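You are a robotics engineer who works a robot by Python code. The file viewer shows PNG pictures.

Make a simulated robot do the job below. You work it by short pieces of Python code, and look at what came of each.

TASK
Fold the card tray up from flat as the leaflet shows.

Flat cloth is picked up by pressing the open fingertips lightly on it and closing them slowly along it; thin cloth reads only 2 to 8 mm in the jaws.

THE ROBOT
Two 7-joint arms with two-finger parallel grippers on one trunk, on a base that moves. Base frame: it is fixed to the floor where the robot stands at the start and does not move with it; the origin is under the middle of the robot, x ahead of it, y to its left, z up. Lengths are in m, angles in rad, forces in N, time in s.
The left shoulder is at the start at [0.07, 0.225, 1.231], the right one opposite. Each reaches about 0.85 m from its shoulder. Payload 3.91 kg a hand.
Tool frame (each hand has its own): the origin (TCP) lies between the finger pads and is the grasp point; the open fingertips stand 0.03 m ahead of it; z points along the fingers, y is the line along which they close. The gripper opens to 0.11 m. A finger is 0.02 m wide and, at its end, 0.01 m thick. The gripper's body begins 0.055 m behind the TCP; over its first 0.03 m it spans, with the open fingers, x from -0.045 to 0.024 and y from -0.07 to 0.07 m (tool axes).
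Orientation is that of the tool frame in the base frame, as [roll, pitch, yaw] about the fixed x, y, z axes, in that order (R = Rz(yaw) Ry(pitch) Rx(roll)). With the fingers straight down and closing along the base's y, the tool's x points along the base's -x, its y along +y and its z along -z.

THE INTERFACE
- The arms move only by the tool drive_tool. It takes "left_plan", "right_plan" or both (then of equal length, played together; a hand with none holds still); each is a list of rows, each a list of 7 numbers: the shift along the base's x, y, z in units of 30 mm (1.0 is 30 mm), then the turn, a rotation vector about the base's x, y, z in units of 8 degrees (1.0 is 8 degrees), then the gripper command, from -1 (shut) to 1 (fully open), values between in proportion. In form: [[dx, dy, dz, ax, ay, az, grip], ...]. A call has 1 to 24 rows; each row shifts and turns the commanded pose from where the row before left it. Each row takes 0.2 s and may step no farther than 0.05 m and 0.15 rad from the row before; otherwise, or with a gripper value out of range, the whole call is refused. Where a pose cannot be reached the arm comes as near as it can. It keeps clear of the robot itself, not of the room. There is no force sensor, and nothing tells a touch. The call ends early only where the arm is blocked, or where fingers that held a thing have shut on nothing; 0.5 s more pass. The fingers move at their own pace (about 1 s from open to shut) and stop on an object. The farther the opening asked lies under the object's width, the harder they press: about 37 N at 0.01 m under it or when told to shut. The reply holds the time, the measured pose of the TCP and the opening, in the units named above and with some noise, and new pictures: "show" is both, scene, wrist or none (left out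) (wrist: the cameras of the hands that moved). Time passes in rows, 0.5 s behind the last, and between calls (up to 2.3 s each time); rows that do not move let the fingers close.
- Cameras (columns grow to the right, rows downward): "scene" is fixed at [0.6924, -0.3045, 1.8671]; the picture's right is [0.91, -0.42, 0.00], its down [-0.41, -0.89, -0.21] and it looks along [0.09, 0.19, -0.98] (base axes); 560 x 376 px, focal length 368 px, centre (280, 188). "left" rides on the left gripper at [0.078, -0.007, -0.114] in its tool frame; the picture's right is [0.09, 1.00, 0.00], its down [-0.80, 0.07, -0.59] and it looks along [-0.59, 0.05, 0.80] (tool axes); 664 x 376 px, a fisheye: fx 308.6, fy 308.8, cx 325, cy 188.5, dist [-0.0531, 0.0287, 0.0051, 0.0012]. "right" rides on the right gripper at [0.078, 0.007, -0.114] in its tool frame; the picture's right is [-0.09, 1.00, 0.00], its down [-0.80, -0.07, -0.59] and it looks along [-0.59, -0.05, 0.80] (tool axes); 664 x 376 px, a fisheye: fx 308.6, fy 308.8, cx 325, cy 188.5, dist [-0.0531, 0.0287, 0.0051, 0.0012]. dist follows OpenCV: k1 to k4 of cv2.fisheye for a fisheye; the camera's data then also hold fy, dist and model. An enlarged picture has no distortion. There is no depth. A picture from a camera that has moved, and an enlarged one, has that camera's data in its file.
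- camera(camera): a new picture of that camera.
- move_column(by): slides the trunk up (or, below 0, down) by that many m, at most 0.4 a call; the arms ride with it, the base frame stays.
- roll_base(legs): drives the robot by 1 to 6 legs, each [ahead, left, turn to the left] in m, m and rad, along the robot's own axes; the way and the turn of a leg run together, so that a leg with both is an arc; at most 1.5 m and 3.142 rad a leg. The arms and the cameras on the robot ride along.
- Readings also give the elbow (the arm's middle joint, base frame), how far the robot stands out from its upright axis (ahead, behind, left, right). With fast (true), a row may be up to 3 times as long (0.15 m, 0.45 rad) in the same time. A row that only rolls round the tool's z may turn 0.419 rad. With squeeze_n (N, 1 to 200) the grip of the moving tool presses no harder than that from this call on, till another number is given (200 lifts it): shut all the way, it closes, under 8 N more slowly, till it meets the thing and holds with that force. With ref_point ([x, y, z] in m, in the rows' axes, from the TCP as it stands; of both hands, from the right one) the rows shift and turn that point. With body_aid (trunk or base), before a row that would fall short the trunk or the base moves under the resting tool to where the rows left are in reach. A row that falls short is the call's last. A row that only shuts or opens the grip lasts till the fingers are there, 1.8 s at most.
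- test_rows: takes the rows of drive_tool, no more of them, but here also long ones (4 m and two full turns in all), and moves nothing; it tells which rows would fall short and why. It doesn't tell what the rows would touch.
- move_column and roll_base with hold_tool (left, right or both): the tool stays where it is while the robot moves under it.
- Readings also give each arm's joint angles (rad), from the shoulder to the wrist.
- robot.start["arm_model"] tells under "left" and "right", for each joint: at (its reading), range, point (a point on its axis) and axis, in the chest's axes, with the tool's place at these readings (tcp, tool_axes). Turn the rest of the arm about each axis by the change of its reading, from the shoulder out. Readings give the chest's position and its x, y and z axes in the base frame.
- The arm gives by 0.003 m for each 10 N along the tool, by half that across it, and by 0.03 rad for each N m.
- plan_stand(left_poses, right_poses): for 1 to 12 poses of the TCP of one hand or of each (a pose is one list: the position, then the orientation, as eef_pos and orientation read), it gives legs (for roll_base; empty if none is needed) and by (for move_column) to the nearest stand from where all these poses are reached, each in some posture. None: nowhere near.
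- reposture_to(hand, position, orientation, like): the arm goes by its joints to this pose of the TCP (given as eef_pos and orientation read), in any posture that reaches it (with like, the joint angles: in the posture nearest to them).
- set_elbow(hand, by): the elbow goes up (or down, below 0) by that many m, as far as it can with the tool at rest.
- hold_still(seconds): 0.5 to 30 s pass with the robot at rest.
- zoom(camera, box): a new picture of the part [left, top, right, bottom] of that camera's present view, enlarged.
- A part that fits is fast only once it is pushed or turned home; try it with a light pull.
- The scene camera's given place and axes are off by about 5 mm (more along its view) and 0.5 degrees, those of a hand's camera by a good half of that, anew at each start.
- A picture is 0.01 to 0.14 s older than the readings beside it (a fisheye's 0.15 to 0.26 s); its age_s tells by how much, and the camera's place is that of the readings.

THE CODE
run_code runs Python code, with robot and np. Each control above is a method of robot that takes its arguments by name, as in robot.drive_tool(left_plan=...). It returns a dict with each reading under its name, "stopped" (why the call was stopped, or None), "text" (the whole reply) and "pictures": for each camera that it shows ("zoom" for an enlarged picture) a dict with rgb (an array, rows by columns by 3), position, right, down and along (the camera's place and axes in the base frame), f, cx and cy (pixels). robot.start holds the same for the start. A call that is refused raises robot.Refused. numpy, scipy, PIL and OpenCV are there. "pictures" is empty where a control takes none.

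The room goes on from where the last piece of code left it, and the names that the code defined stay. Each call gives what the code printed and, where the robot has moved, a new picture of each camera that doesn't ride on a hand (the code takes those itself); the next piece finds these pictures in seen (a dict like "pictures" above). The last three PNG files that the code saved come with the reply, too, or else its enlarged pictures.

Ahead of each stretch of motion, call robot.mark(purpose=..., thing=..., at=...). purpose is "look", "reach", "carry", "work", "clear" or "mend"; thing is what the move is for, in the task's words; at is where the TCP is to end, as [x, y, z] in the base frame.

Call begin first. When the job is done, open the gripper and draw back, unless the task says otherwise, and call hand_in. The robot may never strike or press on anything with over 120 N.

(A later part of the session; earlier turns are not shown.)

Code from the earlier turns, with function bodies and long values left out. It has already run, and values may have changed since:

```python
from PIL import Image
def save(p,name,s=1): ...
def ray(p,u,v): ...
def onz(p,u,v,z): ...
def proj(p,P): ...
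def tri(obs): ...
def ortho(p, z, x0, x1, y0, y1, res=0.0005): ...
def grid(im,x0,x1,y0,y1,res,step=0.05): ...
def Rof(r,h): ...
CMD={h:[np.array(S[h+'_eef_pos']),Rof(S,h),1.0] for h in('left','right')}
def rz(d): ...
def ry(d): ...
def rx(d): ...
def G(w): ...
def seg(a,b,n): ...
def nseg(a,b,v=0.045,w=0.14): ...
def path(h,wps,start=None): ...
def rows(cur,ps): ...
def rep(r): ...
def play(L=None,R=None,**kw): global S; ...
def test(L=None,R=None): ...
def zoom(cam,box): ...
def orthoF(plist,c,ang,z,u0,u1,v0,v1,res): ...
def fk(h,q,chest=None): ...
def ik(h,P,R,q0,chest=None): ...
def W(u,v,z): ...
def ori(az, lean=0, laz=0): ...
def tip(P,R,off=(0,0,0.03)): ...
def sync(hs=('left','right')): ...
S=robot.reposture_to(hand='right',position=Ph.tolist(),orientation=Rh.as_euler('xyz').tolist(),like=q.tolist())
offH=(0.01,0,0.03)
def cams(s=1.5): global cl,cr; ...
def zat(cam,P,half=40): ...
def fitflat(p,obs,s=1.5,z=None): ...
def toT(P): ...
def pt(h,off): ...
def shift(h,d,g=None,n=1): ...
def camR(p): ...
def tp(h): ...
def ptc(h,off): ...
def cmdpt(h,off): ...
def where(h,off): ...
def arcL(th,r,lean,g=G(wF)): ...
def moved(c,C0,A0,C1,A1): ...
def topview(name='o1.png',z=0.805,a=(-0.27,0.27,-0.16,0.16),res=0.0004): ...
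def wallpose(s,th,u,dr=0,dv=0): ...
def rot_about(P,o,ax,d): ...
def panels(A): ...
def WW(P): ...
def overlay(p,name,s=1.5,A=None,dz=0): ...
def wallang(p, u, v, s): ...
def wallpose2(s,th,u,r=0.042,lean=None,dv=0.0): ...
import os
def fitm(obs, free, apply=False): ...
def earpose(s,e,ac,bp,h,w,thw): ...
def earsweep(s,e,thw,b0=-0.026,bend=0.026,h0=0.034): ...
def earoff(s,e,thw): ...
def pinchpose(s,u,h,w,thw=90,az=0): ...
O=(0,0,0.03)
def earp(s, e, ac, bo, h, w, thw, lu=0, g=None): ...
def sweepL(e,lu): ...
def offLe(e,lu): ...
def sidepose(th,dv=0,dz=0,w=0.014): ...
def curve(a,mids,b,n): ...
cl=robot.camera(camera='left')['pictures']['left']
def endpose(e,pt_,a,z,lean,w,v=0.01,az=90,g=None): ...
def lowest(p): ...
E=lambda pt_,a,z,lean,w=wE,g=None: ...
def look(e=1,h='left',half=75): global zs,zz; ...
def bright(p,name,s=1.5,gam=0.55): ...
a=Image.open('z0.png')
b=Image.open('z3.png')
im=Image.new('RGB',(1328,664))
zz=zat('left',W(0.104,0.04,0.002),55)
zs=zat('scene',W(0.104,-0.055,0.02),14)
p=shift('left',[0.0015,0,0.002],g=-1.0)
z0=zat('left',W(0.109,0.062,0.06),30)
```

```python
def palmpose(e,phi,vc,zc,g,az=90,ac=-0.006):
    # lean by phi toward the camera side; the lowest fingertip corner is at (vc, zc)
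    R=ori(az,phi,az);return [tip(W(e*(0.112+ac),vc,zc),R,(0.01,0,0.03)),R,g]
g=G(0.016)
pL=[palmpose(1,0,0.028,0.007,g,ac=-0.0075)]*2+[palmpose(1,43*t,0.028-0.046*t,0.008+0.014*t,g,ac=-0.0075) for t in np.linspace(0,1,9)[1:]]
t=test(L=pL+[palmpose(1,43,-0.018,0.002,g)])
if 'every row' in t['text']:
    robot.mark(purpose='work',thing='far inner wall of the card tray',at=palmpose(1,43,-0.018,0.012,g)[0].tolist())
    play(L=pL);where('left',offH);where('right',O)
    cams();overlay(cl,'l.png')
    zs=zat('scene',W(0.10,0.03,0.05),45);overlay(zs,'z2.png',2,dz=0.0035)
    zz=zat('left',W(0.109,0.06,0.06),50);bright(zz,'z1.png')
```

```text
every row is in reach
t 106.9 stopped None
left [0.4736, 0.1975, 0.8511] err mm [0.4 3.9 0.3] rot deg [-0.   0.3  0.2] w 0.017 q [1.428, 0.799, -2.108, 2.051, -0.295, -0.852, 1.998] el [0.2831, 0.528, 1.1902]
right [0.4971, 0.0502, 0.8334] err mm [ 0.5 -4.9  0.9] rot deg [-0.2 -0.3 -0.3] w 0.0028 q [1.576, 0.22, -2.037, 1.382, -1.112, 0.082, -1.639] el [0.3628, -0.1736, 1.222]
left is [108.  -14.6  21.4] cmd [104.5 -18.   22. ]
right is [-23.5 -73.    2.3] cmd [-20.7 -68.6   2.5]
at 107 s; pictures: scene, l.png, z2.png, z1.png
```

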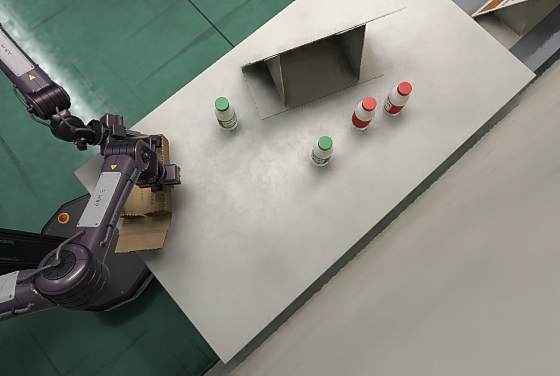

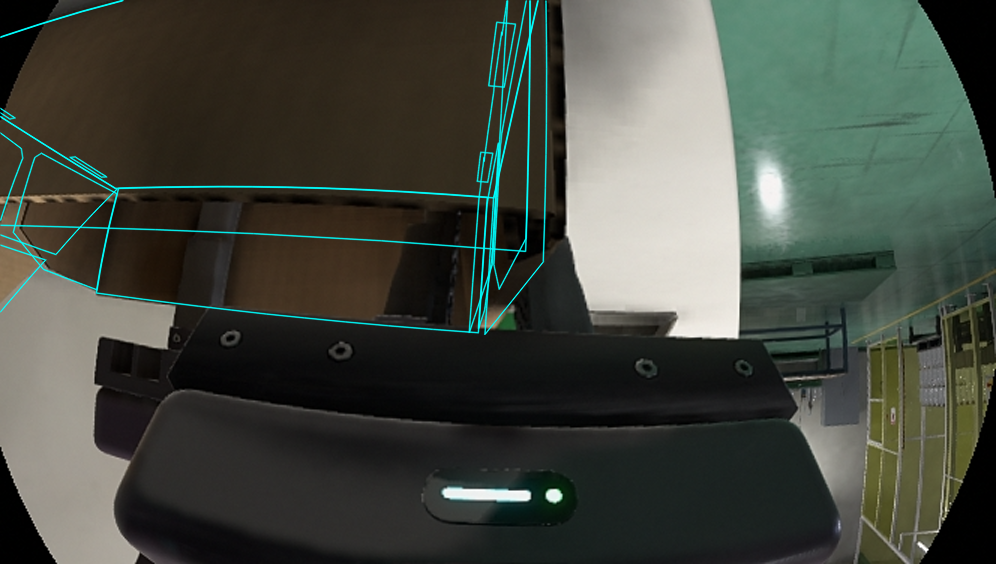

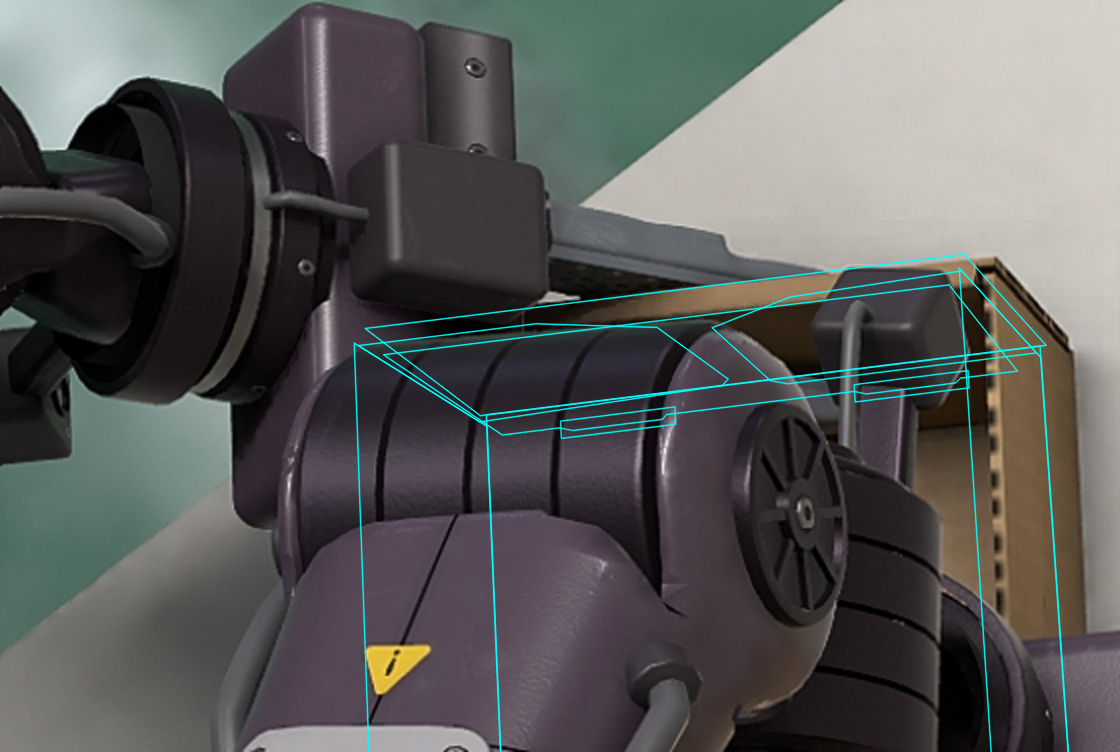

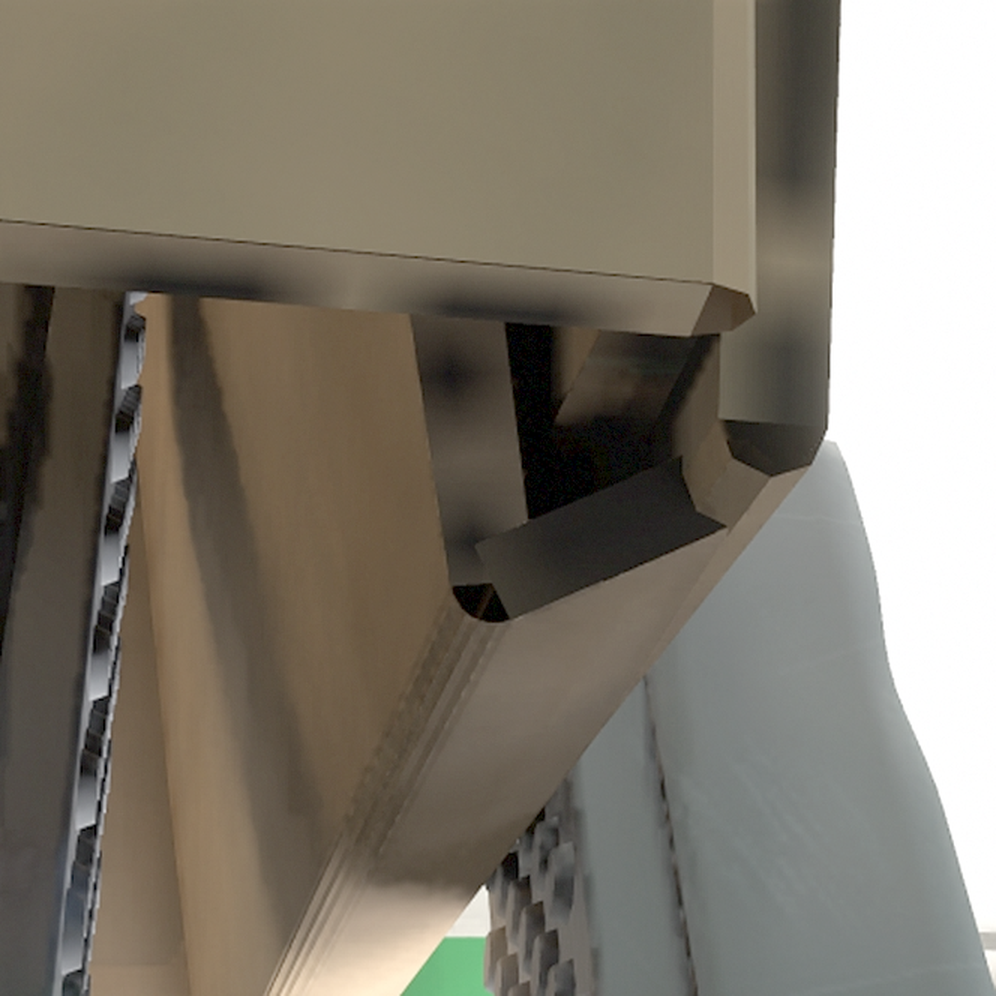

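```python
p0=palmpose(1,41,-0.025,0.018,g,ac=-0.007);p1=palmpose(1,41,-0.025,0.018,-1.0,ac=-0.007)
play(L=[p0,p1,p1]);where('left',offH)
play(L=[palmpose(1,41,-0.025,z,-1.0,ac=-0.007) for z in(0.013,0.008,0.003,-0.002,-0.002,-0.002)]);where('left',offH);where('right',O);print(S['text'])
cams();overlay(cl,'l.png')
zs=zat('scene',W(0.104,-0.055,0.02),14);bright(zs,'z2.png',2)
zz=zat('left',W(0.109,0.055,0.06),60);bright(zz,'z1.png')
```

```text
t 107.5 stopped None
left [0.4799, 0.1961, 0.8476] err mm [-1.1  4.4  0.4] rot deg [-0.2 -0.  -0.2] w 0.0169 q [1.419, 0.778, -2.066, 2.014, -0.384, -0.813, 2.047] el [0.2866, 0.5224, 1.1874]
right [0.4973, 0.0501, 0.8334] err mm [ 0.7 -5.   0.9] rot deg [-0.1  0.1 -0.4] w 0.0028 q [1.576, 0.218, -2.037, 1.379, -1.114, 0.087, -1.641] el [0.3601, -0.1731, 1.2242]
left is [107.5 -22.7  17.6] cmd [105. -25.  18.]
t 108.8 stopped None
left [0.4804, 0.195, 0.8389] err mm [-0.6  3.3 11.7] rot deg [ 0.1  0.8 -0.1] w 0.0171 q [1.395, 0.763, -2.059, 1.977, -0.382, -0.796, 2.04] el [0.2888, 0.5177, 1.1812]
right [0.4976, 0.0502, 0.8333] err mm [ 1.  -4.9  0.8] rot deg [ 0.  -0.2 -0.3] w 0.0028 q [1.574, 0.215, -2.039, 1.374, -1.11, 0.087, -1.644] el [0.3625, -0.1696, 1.2206]
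left is [108.2 -22.7   7.8] cmd [105. -25.  -2.]
right is [-23.6 -71.3   3.4] cmd [-20.7 -68.6   2.5]
time_s: 108.8
left_eef_pos: [0.4804, 0.195, 0.8389]
left_orientation: [-3.138, 0.701, 2.838]
left_grip_width: 0.0171
left_joint angles: [1.395, 0.763, -2.059, 1.977, -0.382, -0.796, 2.04]
left_elbow: [0.2888, 0.5177, 1.1812]
right_eef_pos: [0.4976, 0.0502, 0.8333]
right_orientation: [3.138, -0.002, 1.251]
right_grip_width: 0.0028
right_joint angles: [1.574, 0.215, -2.039, 1.374, -1.11, 0.087, -1.644]
right_elbow: [0.3625, -0.1696, 1.2206]
left joints allow a turn about the tool's z of: [5.411, -3.316]
trunk travel left (down, up): [-0.726, 0.214]
robot x, y, heading: [-0.0025, 0.1014, -0.004]
stands out: [0.563, 0.265, 0.495, 0.348]
chest position: [-0.0025, 0.1002, 1.2294]
chest axes: [[1.0, -0.0001, -0.002], [0.0001, 1.0, -0.0002], [0.002, 0.0002, 1.0]]
at 109 s; pictures: scene, l.png, z2.png, z1.png
```

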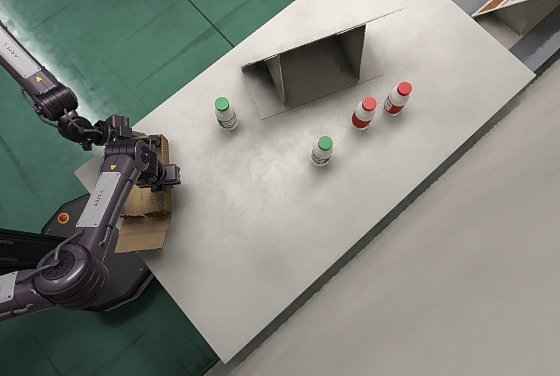

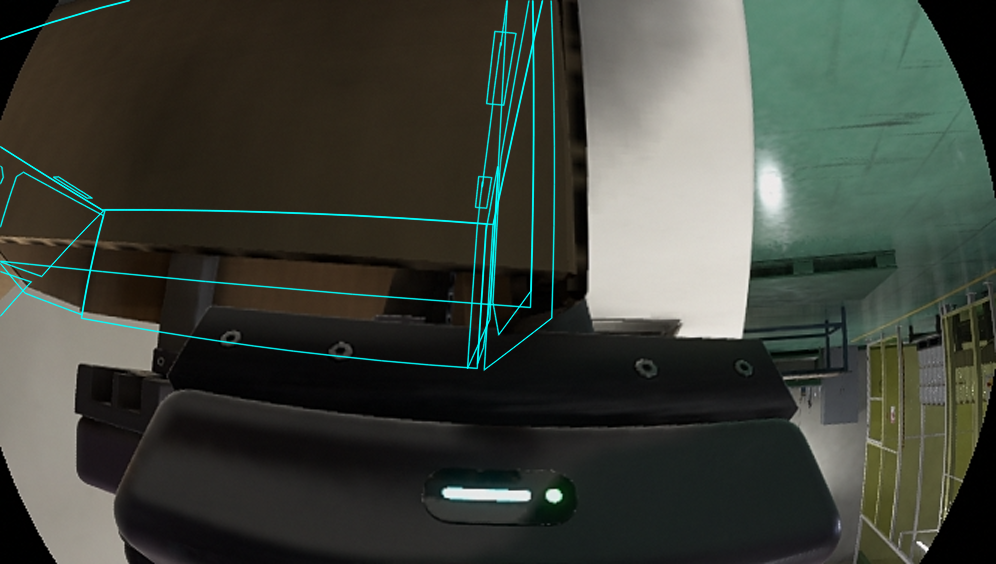

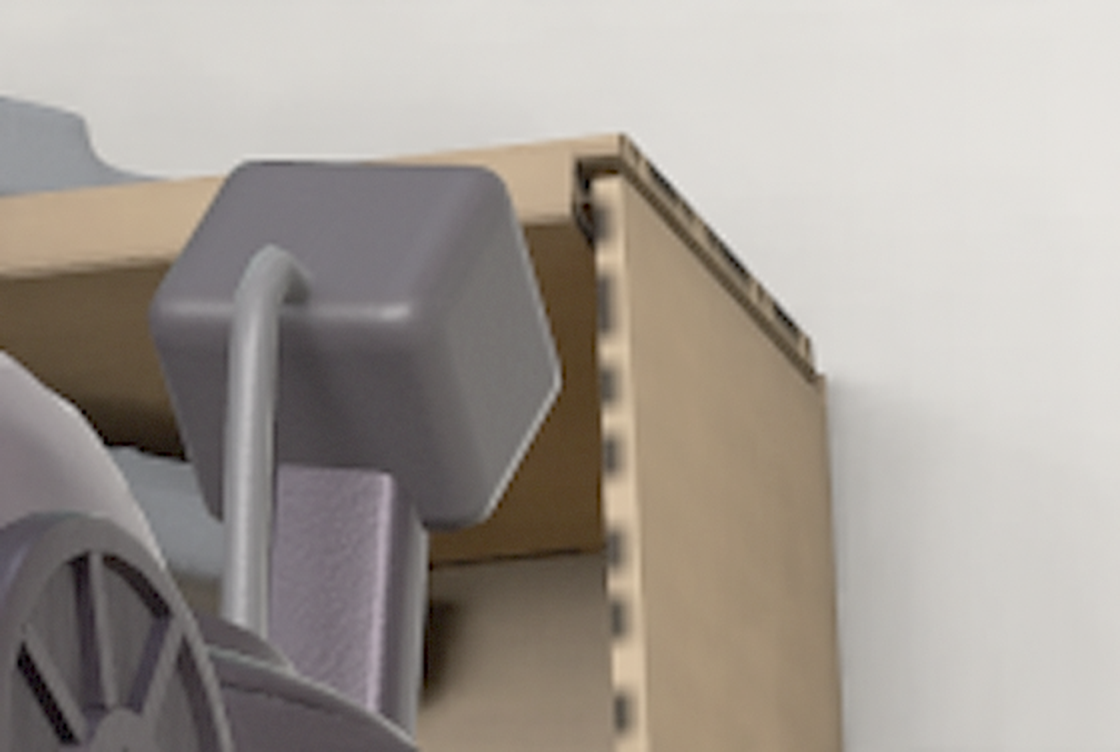

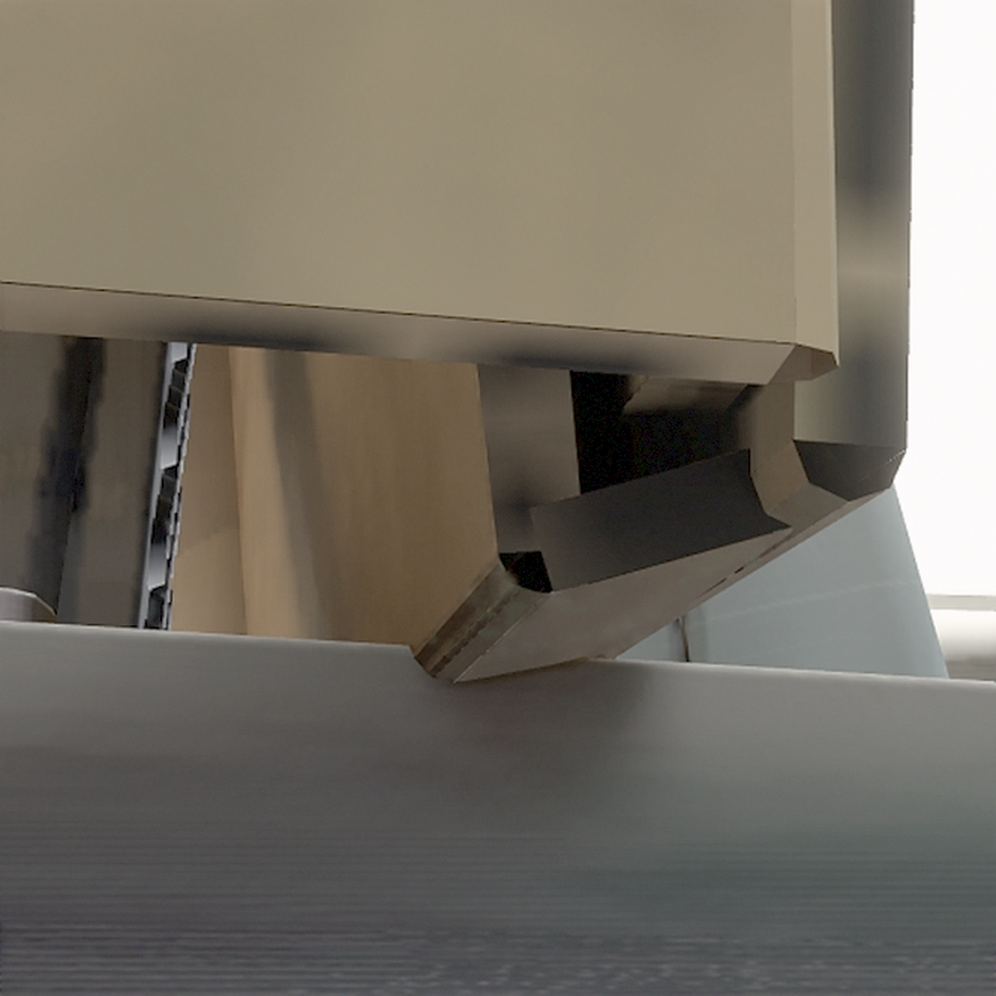

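```python
p1=palmpose(1,41,-0.024,0.0075,-1.0,ac=-0.007)
play(L=[palmpose(1,41,-0.024,0.0075,g,ac=-0.007),p1,p1],squeeze_n=22);where('left',offH)
if S['left_grip_width']<0.0105:
    play(L=[palmpose(1,41,-0.024,z,-1.0,ac=-0.007) for z in(0.003,-0.002,-0.006,-0.006)]);where('left',offH);where('right',O)
cams();overlay(cl,'l.png')
zs=zat('scene',W(0.104,-0.055,0.02),14);bright(zs,'z2.png',2)
zz=zat('left',W(0.109,0.055,0.06),60);bright(zz,'z1.png')
```

```text
t 110.3 stopped None
left [0.4809, 0.1969, 0.8389] err mm [0.8 4.9 2.2] rot deg [-0.1  0.9 -0.2] w 0.0131 q [1.395, 0.775, -2.054, 1.988, -0.386, -0.798, 2.04] el [0.287, 0.5246, 1.1809]
right [0.4978, 0.0505, 0.8333] err mm [ 1.2 -4.6  0.8] rot deg [-0.  -0.  -0.2] w 0.0028 q [1.576, 0.218, -2.037, 1.382, -1.112, 0.086, -1.641] el [0.3637, -0.1732, 1.226]
left is [109.4 -22.2   9.8] cmd [105.  -24.    7.5]
at 110 s; pictures: scene, l.png, z2.png, z1.png
```

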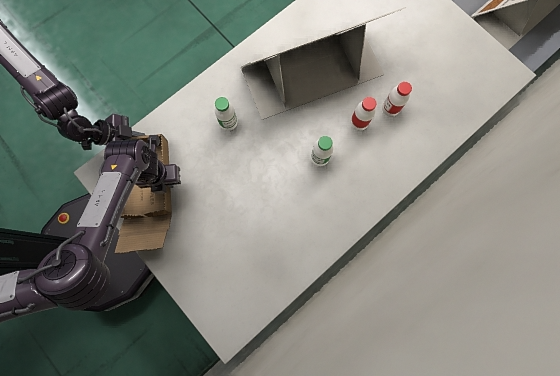

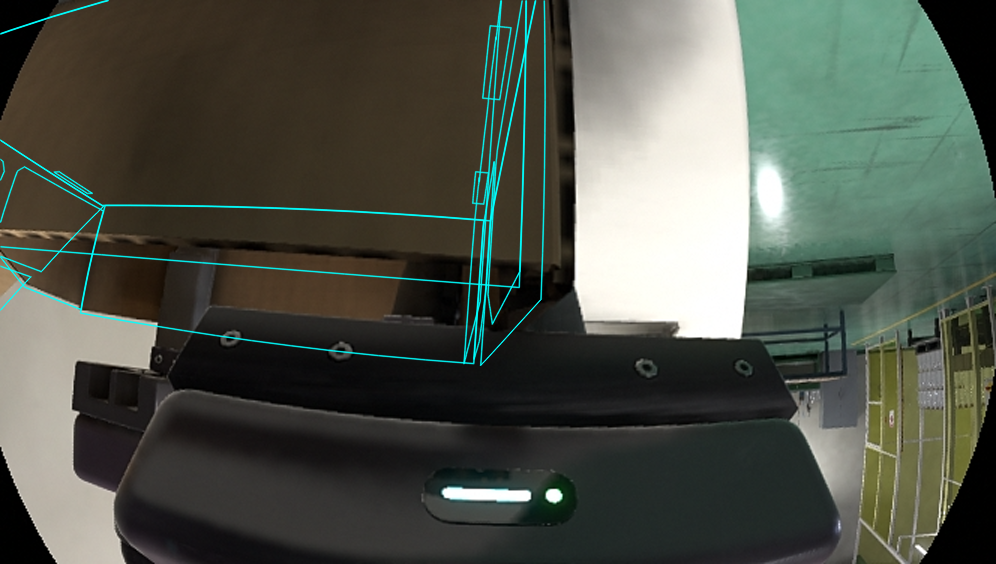

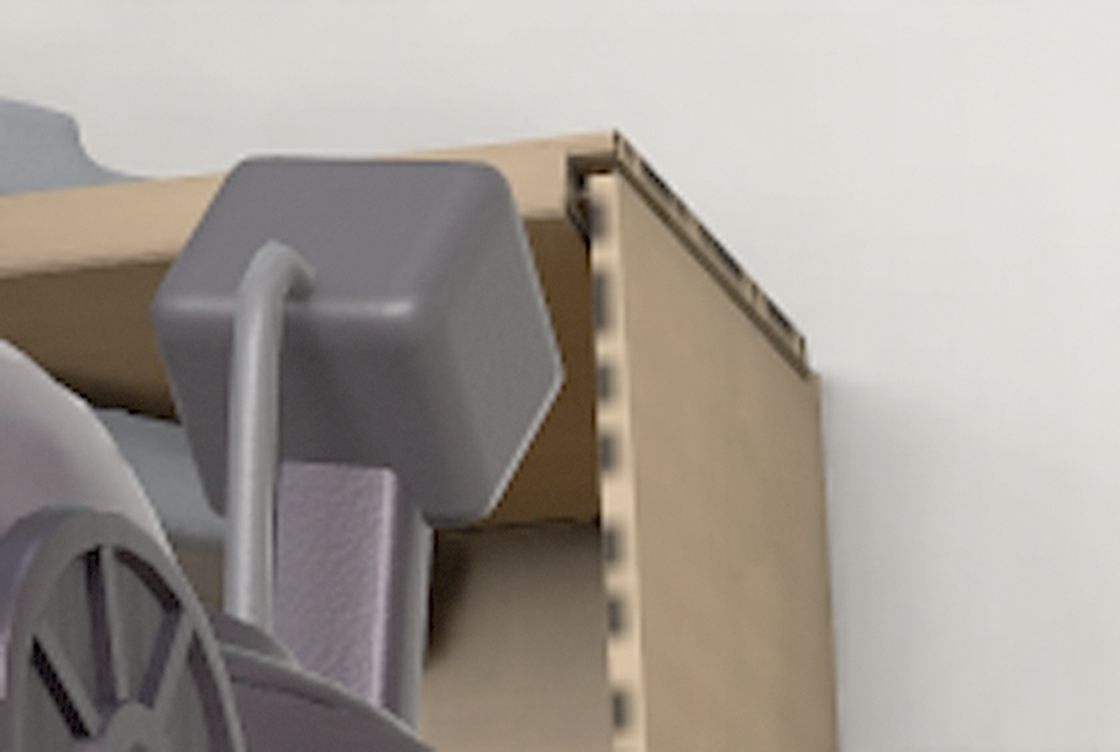

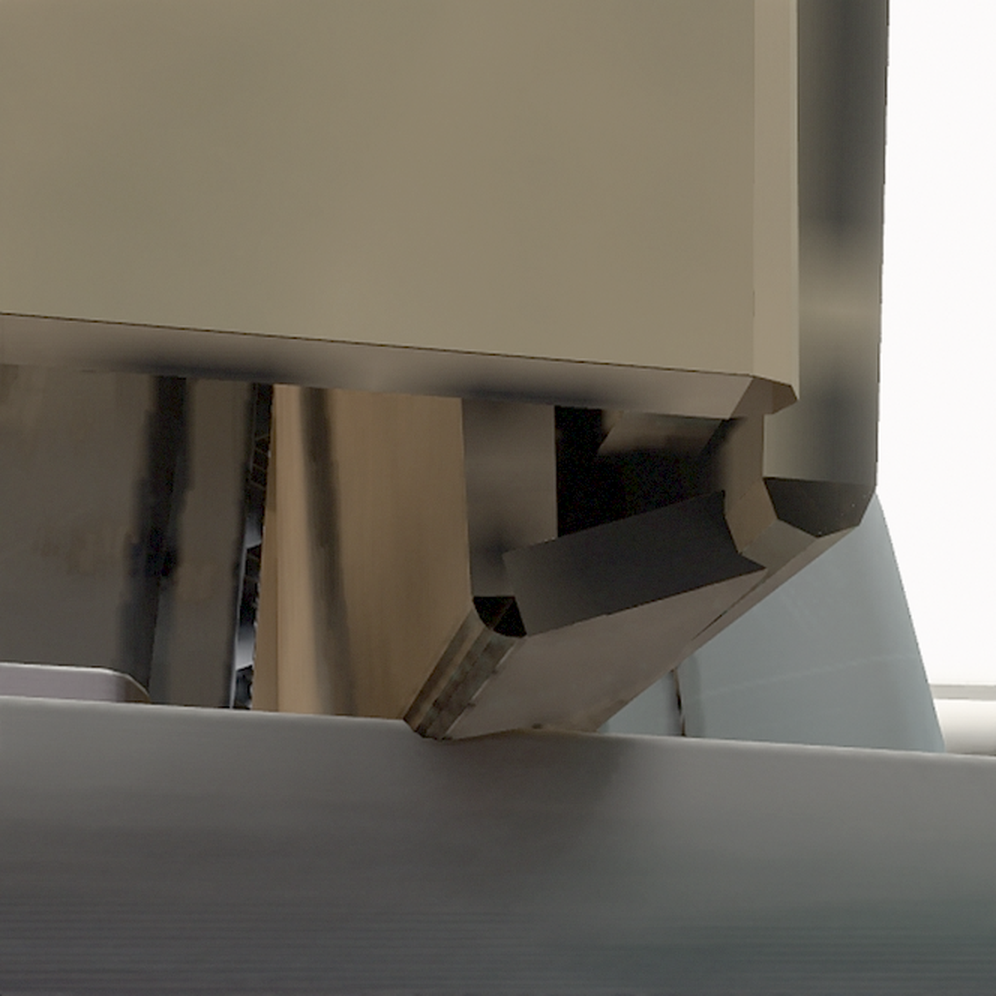

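```python
S=robot.hold_still(seconds=0.6);print(S['time_s'],S['left_grip_width'])
zz=zat('left',W(0.109,0.055,0.06),60);bright(zz,'z1.png',1.0)
```

```text
110.9 0.0101
at 111 s; pictures: scene, z1.png
```

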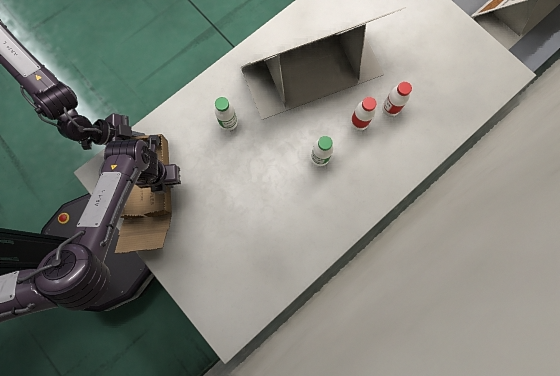

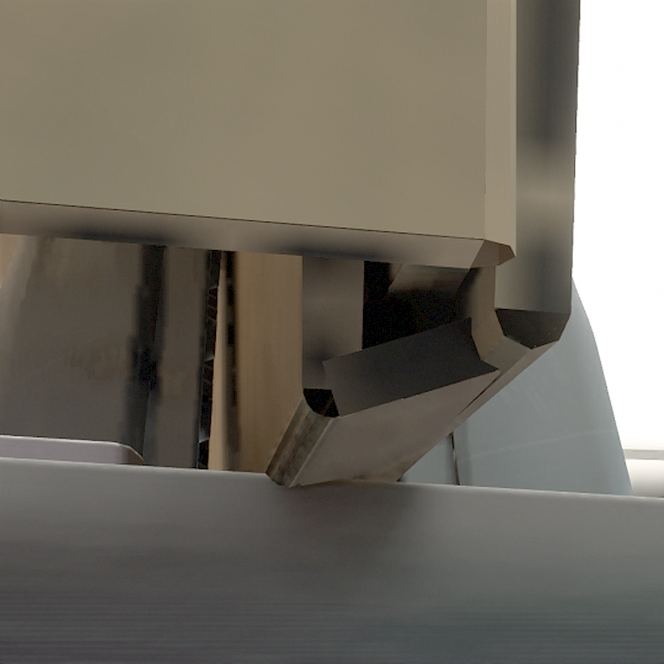

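```python
play(L=[palmpose(1,41,-0.024,z,-1.0,ac=-0.007) for z in(0.007,0.006,0.003,-0.002,-0.006,-0.006,-0.006)]);where('left',offH);where('right',O);print(S['text'])
zs=zat('scene',W(0.104,-0.055,0.02),14);bright(zs,'z2.png',2)
zz=zat('left',W(0.109,0.055,0.06),60);bright(zz,'z1.png')
```

```text
t 112.3 stopped None
left [0.4803, 0.1965, 0.84] err mm [ 0.2  4.5 16.8] rot deg [ 0.3  0.5 -0.1] w 0.0092 q [1.403, 0.766, -2.07, 1.977, -0.374, -0.791, 2.033] el [0.2889, 0.5184, 1.1842]
right [0.4966, 0.0506, 0.8315] err mm [-0.  -4.5 -1. ] rot deg [-0.1 -0.2 -0.3] w 0.0028 q [1.573, 0.215, -2.039, 1.37, -1.11, 0.089, -1.648] el [0.3578, -0.1697, 1.2203]
left is [110.4 -21.7   9. ] cmd [105. -24.  -6.]
right is [-24.1 -70.4   3. ] cmd [-20.7 -68.6   2.5]
time_s: 112.3
left_eef_pos: [0.4803, 0.1965, 0.84]
left_orientation: [3.139, 0.705, 2.834]
left_grip_width: 0.0092
left_joint angles: [1.403, 0.766, -2.07, 1.977, -0.374, -0.791, 2.033]
left_elbow: [0.2889, 0.5184, 1.1842]
right_eef_pos: [0.4966, 0.0506, 0.8315]
right_orientation: [3.138, 0.001, 1.252]
right_grip_width: 0.0028
right_joint angles: [1.573, 0.215, -2.039, 1.37, -1.11, 0.089, -1.648]
right_elbow: [0.3578, -0.1697, 1.2203]
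left joints allow a turn about the tool's z of: [5.411, -3.316]
trunk travel left (down, up): [-0.726, 0.214]
robot x, y, heading: [-0.0025, 0.1015, -0.004]
stands out: [0.563, 0.265, 0.497, 0.348]
chest position: [-0.004, 0.1022, 1.23]
chest axes: [[1.0, 0.0001, -0.0011], [-0.0001, 1.0, -0.0008], [0.0011, 0.0008, 1.0]]
at 113 s; pictures: scene, z2.png, z1.png
```

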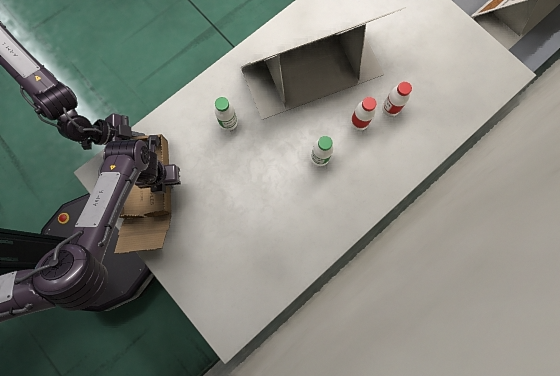

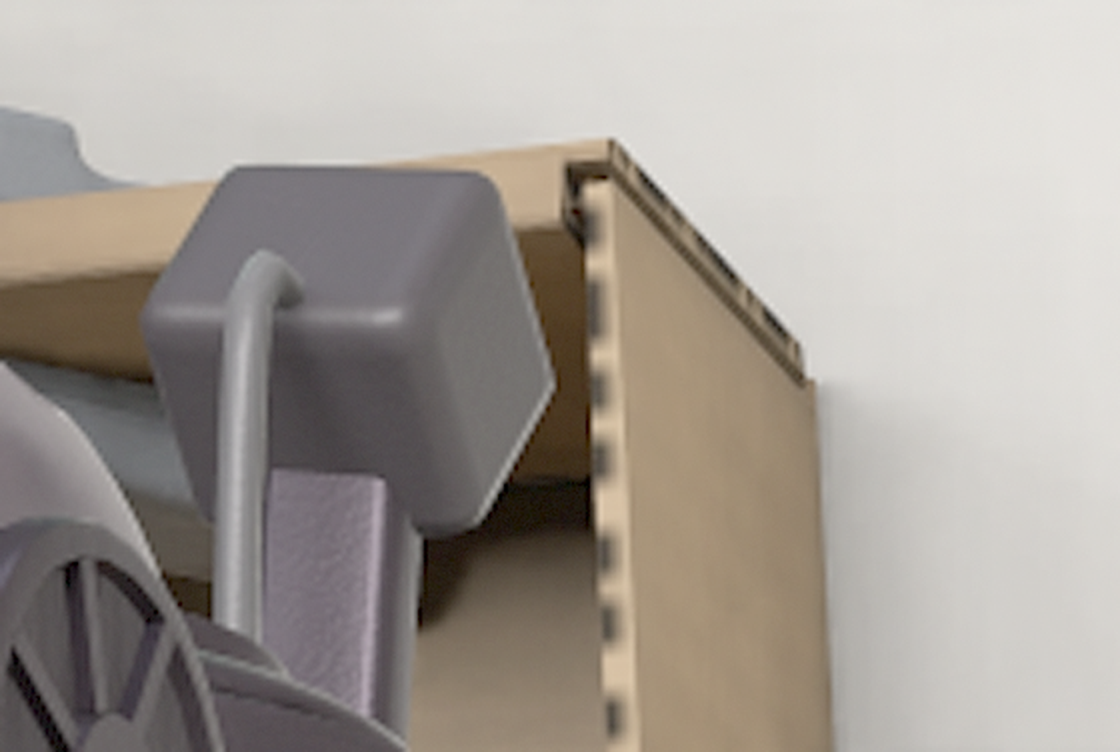

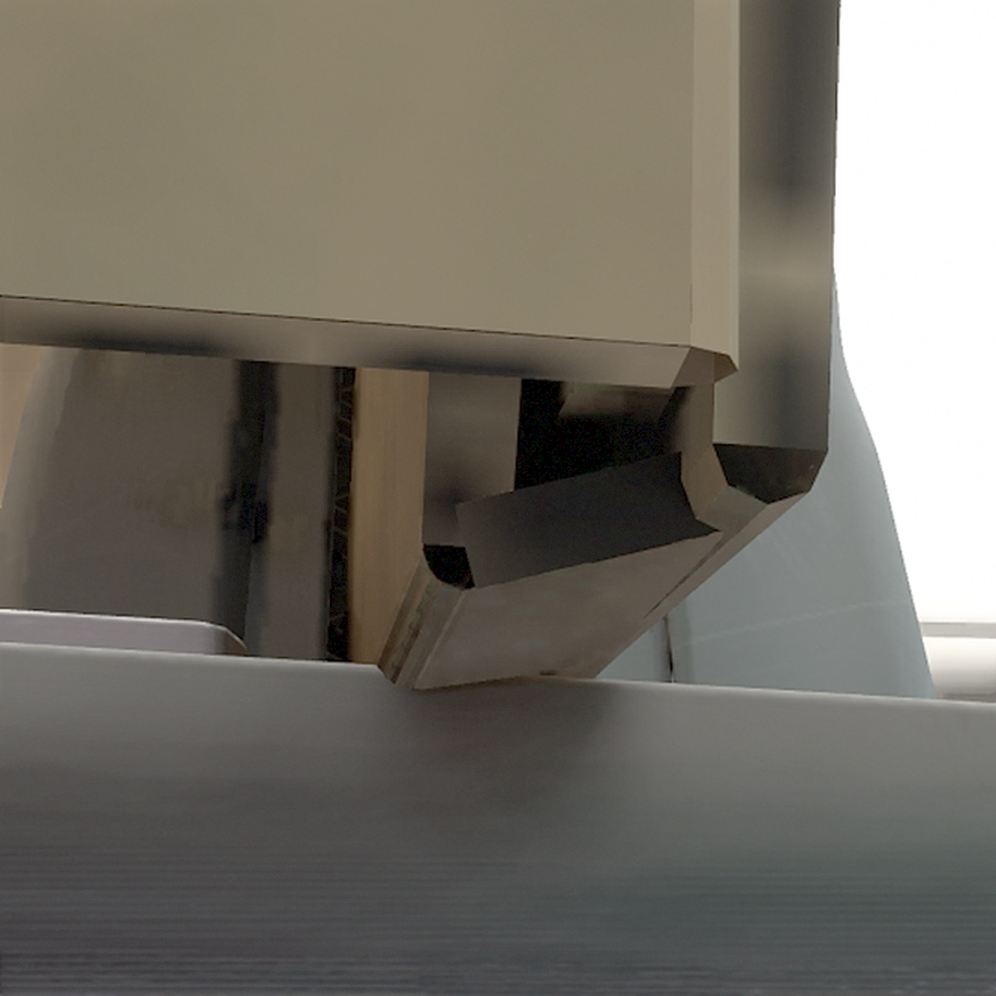

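```python
play(L=[palmpose(1,41,-0.024,z,-1.0,ac=-0.005) for z in(-0.0055,-0.005,-0.005,-0.005,-0.005)],squeeze_n=5);where('left',offH);where('right',O);print(S['chest axes'])
zs=zat('scene',W(0.104,-0.055,0.02),14);bright(zs,'z2.png',2)
zz=zat('left',W(0.109,0.055,0.06),60);bright(zz,'z1.png')
```

```text
t 113.7 stopped None
left [0.4806, 0.1985, 0.8369] err mm [-0.1  4.6 12.7] rot deg [ 0.2  1.2 -0. ] w 0.0099 q [1.4, 0.766, -2.061, 1.974, -0.393, -0.785, 2.049] el [0.288, 0.5181, 1.1853]
right [0.4966, 0.0506, 0.8315] err mm [-0.  -4.5 -1. ] rot deg [-0.1 -0.2 -0.3] w 0.0028 q [1.574, 0.215, -2.039, 1.374, -1.11, 0.087, -1.644] el [0.3618, -0.1722, 1.2235]
left is [110.6 -22.3   7.5] cmd [107. -24.  -5.]
right is [-24.1 -70.5   3.1] cmd [-20.7 -68.6   2.5]
[[1.0, -0.0002, -0.0017], [0.0002, 1.0, -0.0006], [0.0017, 0.0006, 1.0]]
at 114 s; pictures: scene, z2.png, z1.png
```

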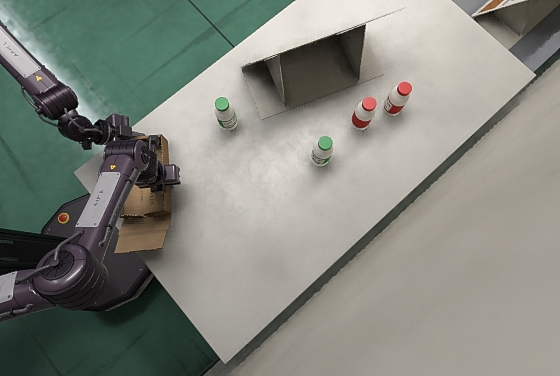

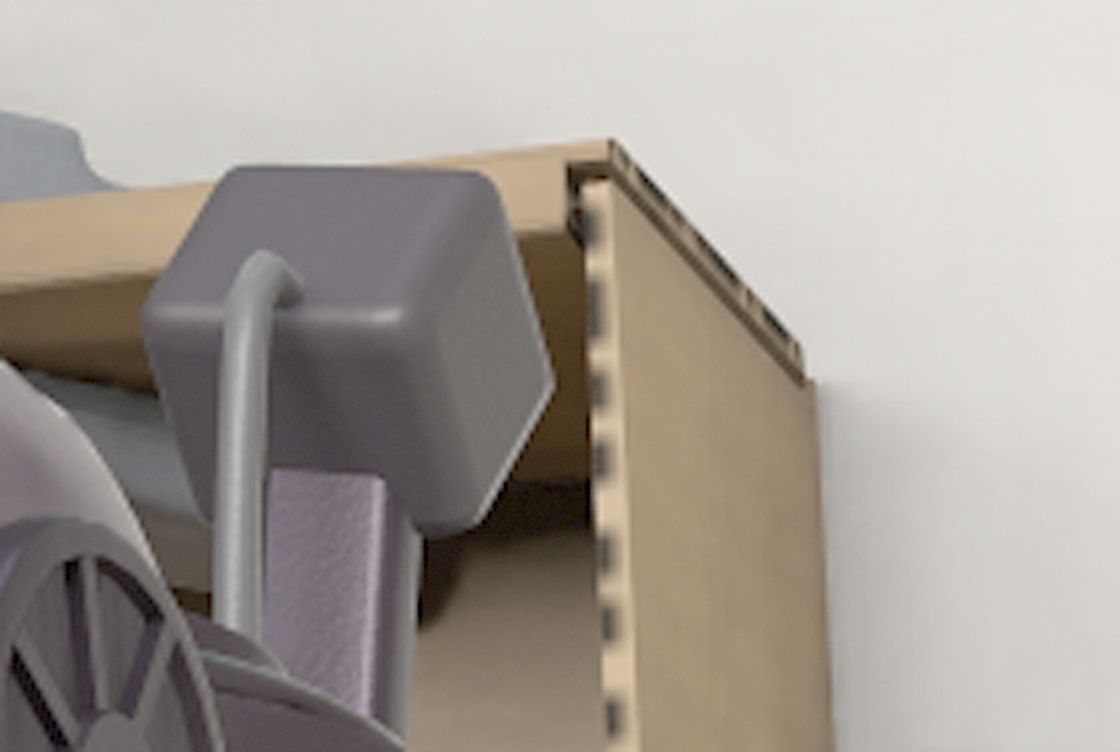

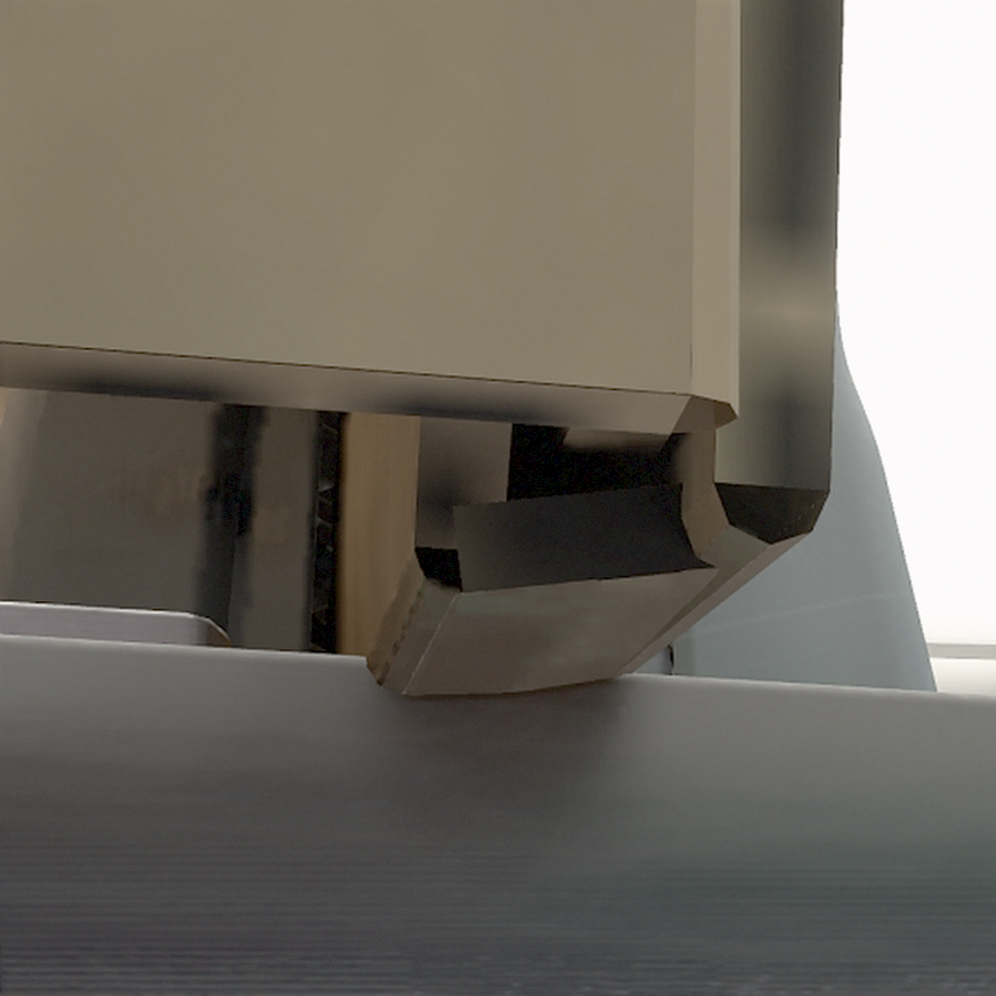

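```python
g=G(0.022)
play(L=[palmpose(1,41,-0.024,-0.005,g,ac=-0.005)]*3,squeeze_n=22);where('left',offH);where('right',O);print(S['text'])
zs=zat('scene',W(0.104,-0.055,0.02),14);bright(zs,'z2.png',2)
zz=zat('left',W(0.109,0.055,0.06),60);bright(zz,'z1.png')
```

```text
t 114.9 stopped None
left [0.4803, 0.198, 0.8364] err mm [-0.4  4.1 12.2] rot deg [ 0.1  1.7 -0.4] w 0.0218 q [1.4, 0.768, -2.059, 1.974, -0.4, -0.775, 2.049] el [0.288, 0.5181, 1.1853]
right [0.4966, 0.0506, 0.8315] err mm [-0.  -4.5 -1. ] rot deg [-0.1 -0.2 -0.3] w 0.0028 q [1.574, 0.215, -2.039, 1.375, -1.11, 0.087, -1.644] el [0.3618, -0.1722, 1.2235]
left is [110.2 -22.2   6.1] cmd [107. -24.  -5.]
right is [-24.2 -70.6   3. ] cmd [-20.7 -68.6   2.5]
time_s: 114.9
left_eef_pos: [0.4803, 0.198, 0.8364]
left_orientation: [-3.133, 0.686, 2.837]
left_grip_width: 0.0218
left_joint angles: [1.4, 0.768, -2.059, 1.974, -0.4, -0.775, 2.049]
left_elbow: [0.288, 0.5181, 1.1853]
right_eef_pos: [0.4966, 0.0506, 0.8315]
right_orientation: [3.138, 0.001, 1.252]
right_grip_width: 0.0028
right_joint angles: [1.574, 0.215, -2.039, 1.375, -1.11, 0.087, -1.644]
right_elbow: [0.3618, -0.1722, 1.2235]
left joints allow a turn about the tool's z of: [5.411, -3.316]
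trunk travel left (down, up): [-0.726, 0.214]
robot x, y, heading: [-0.0024, 0.1014, -0.004]
stands out: [0.563, 0.265, 0.496, 0.348]
chest position: [-0.003, 0.1011, 1.2306]
chest axes: [[1.0, -0.0002, -0.0021], [0.0002, 1.0, -0.0004], [0.0021, 0.0004, 1.0]]
at 115 s; pictures: scene, z2.png, z1.png
```

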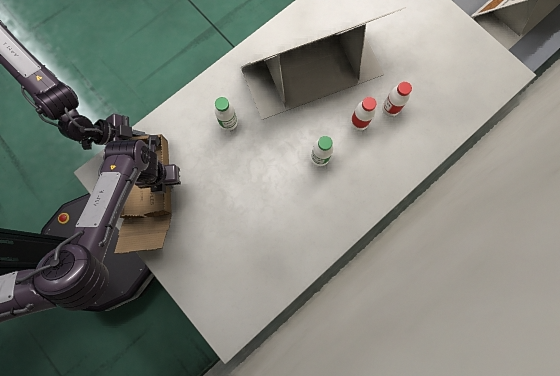

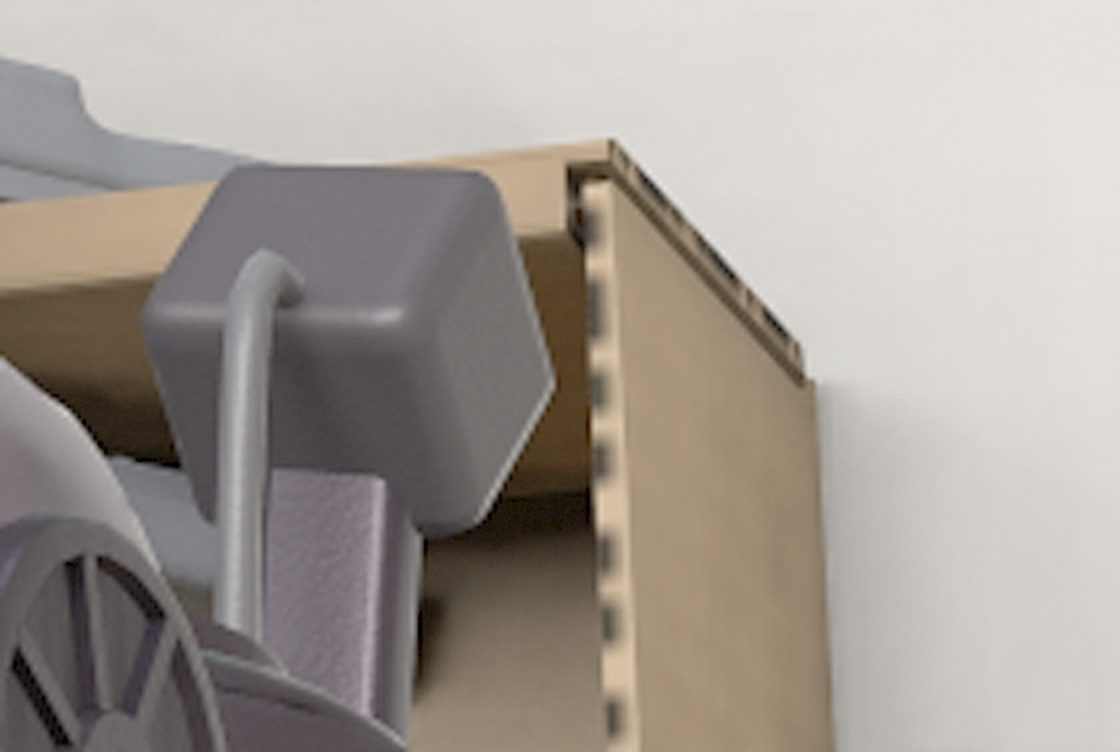

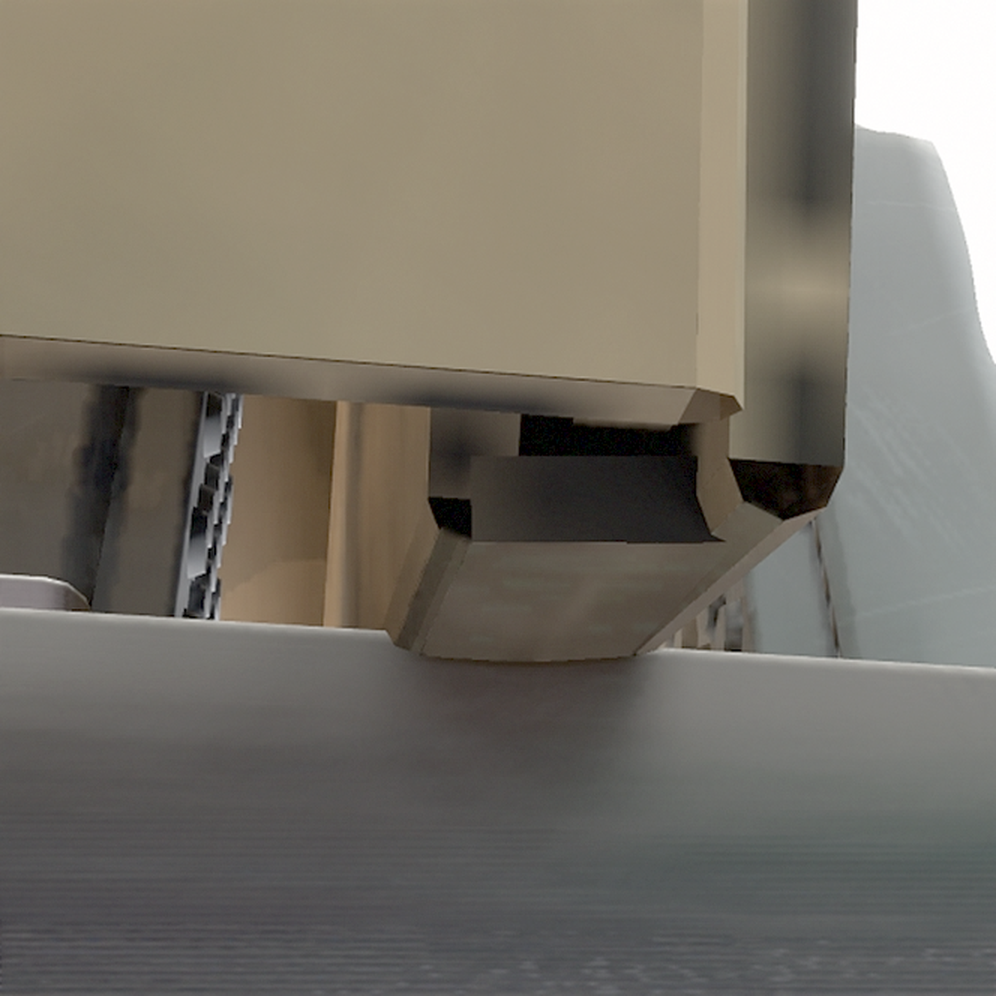

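```python
robot.mark(purpose='clear',thing='far inner wall of the card tray',at=palmpose(1,41,-0.024,0.02,g)[0].tolist())
play(L=[palmpose(1,41,-0.024,z,g,ac=-0.006) for z in(-0.005,0.002,0.01,0.02,0.02)]);where('left',offH);where('right',O)
zs=zat('scene',W(0.104,-0.045,0.02),16);bright(zs,'z2.png',2)
zz=zat('left',W(0.109,0.055,0.06),60);bright(zz,'z1.png')
```

```text
t 116.9 stopped None
left [0.4801, 0.194, 0.8505] err mm [-0.3  1.1  1.3] rot deg [-0.   0.   0.1] w 0.0218 q [1.424, 0.773, -2.056, 2.016, -0.412, -0.819, 2.072] el [0.288, 0.5206, 1.1868]
right [0.4961, 0.0535, 0.8324] err mm [-0.5 -1.6 -0.1] rot deg [0.1 0.3 0.2] w 0.0028 q [1.576, 0.213, -2.035, 1.382, -1.114, 0.089, -1.641] el [0.362, -0.1709, 1.222]
left is [106.5 -23.4  21.9] cmd [106. -24.  20.]
right is [-21.9 -68.6   2.9] cmd [-20.7 -68.6   2.5]
at 117 s; pictures: scene, z2.png, z1.png
```

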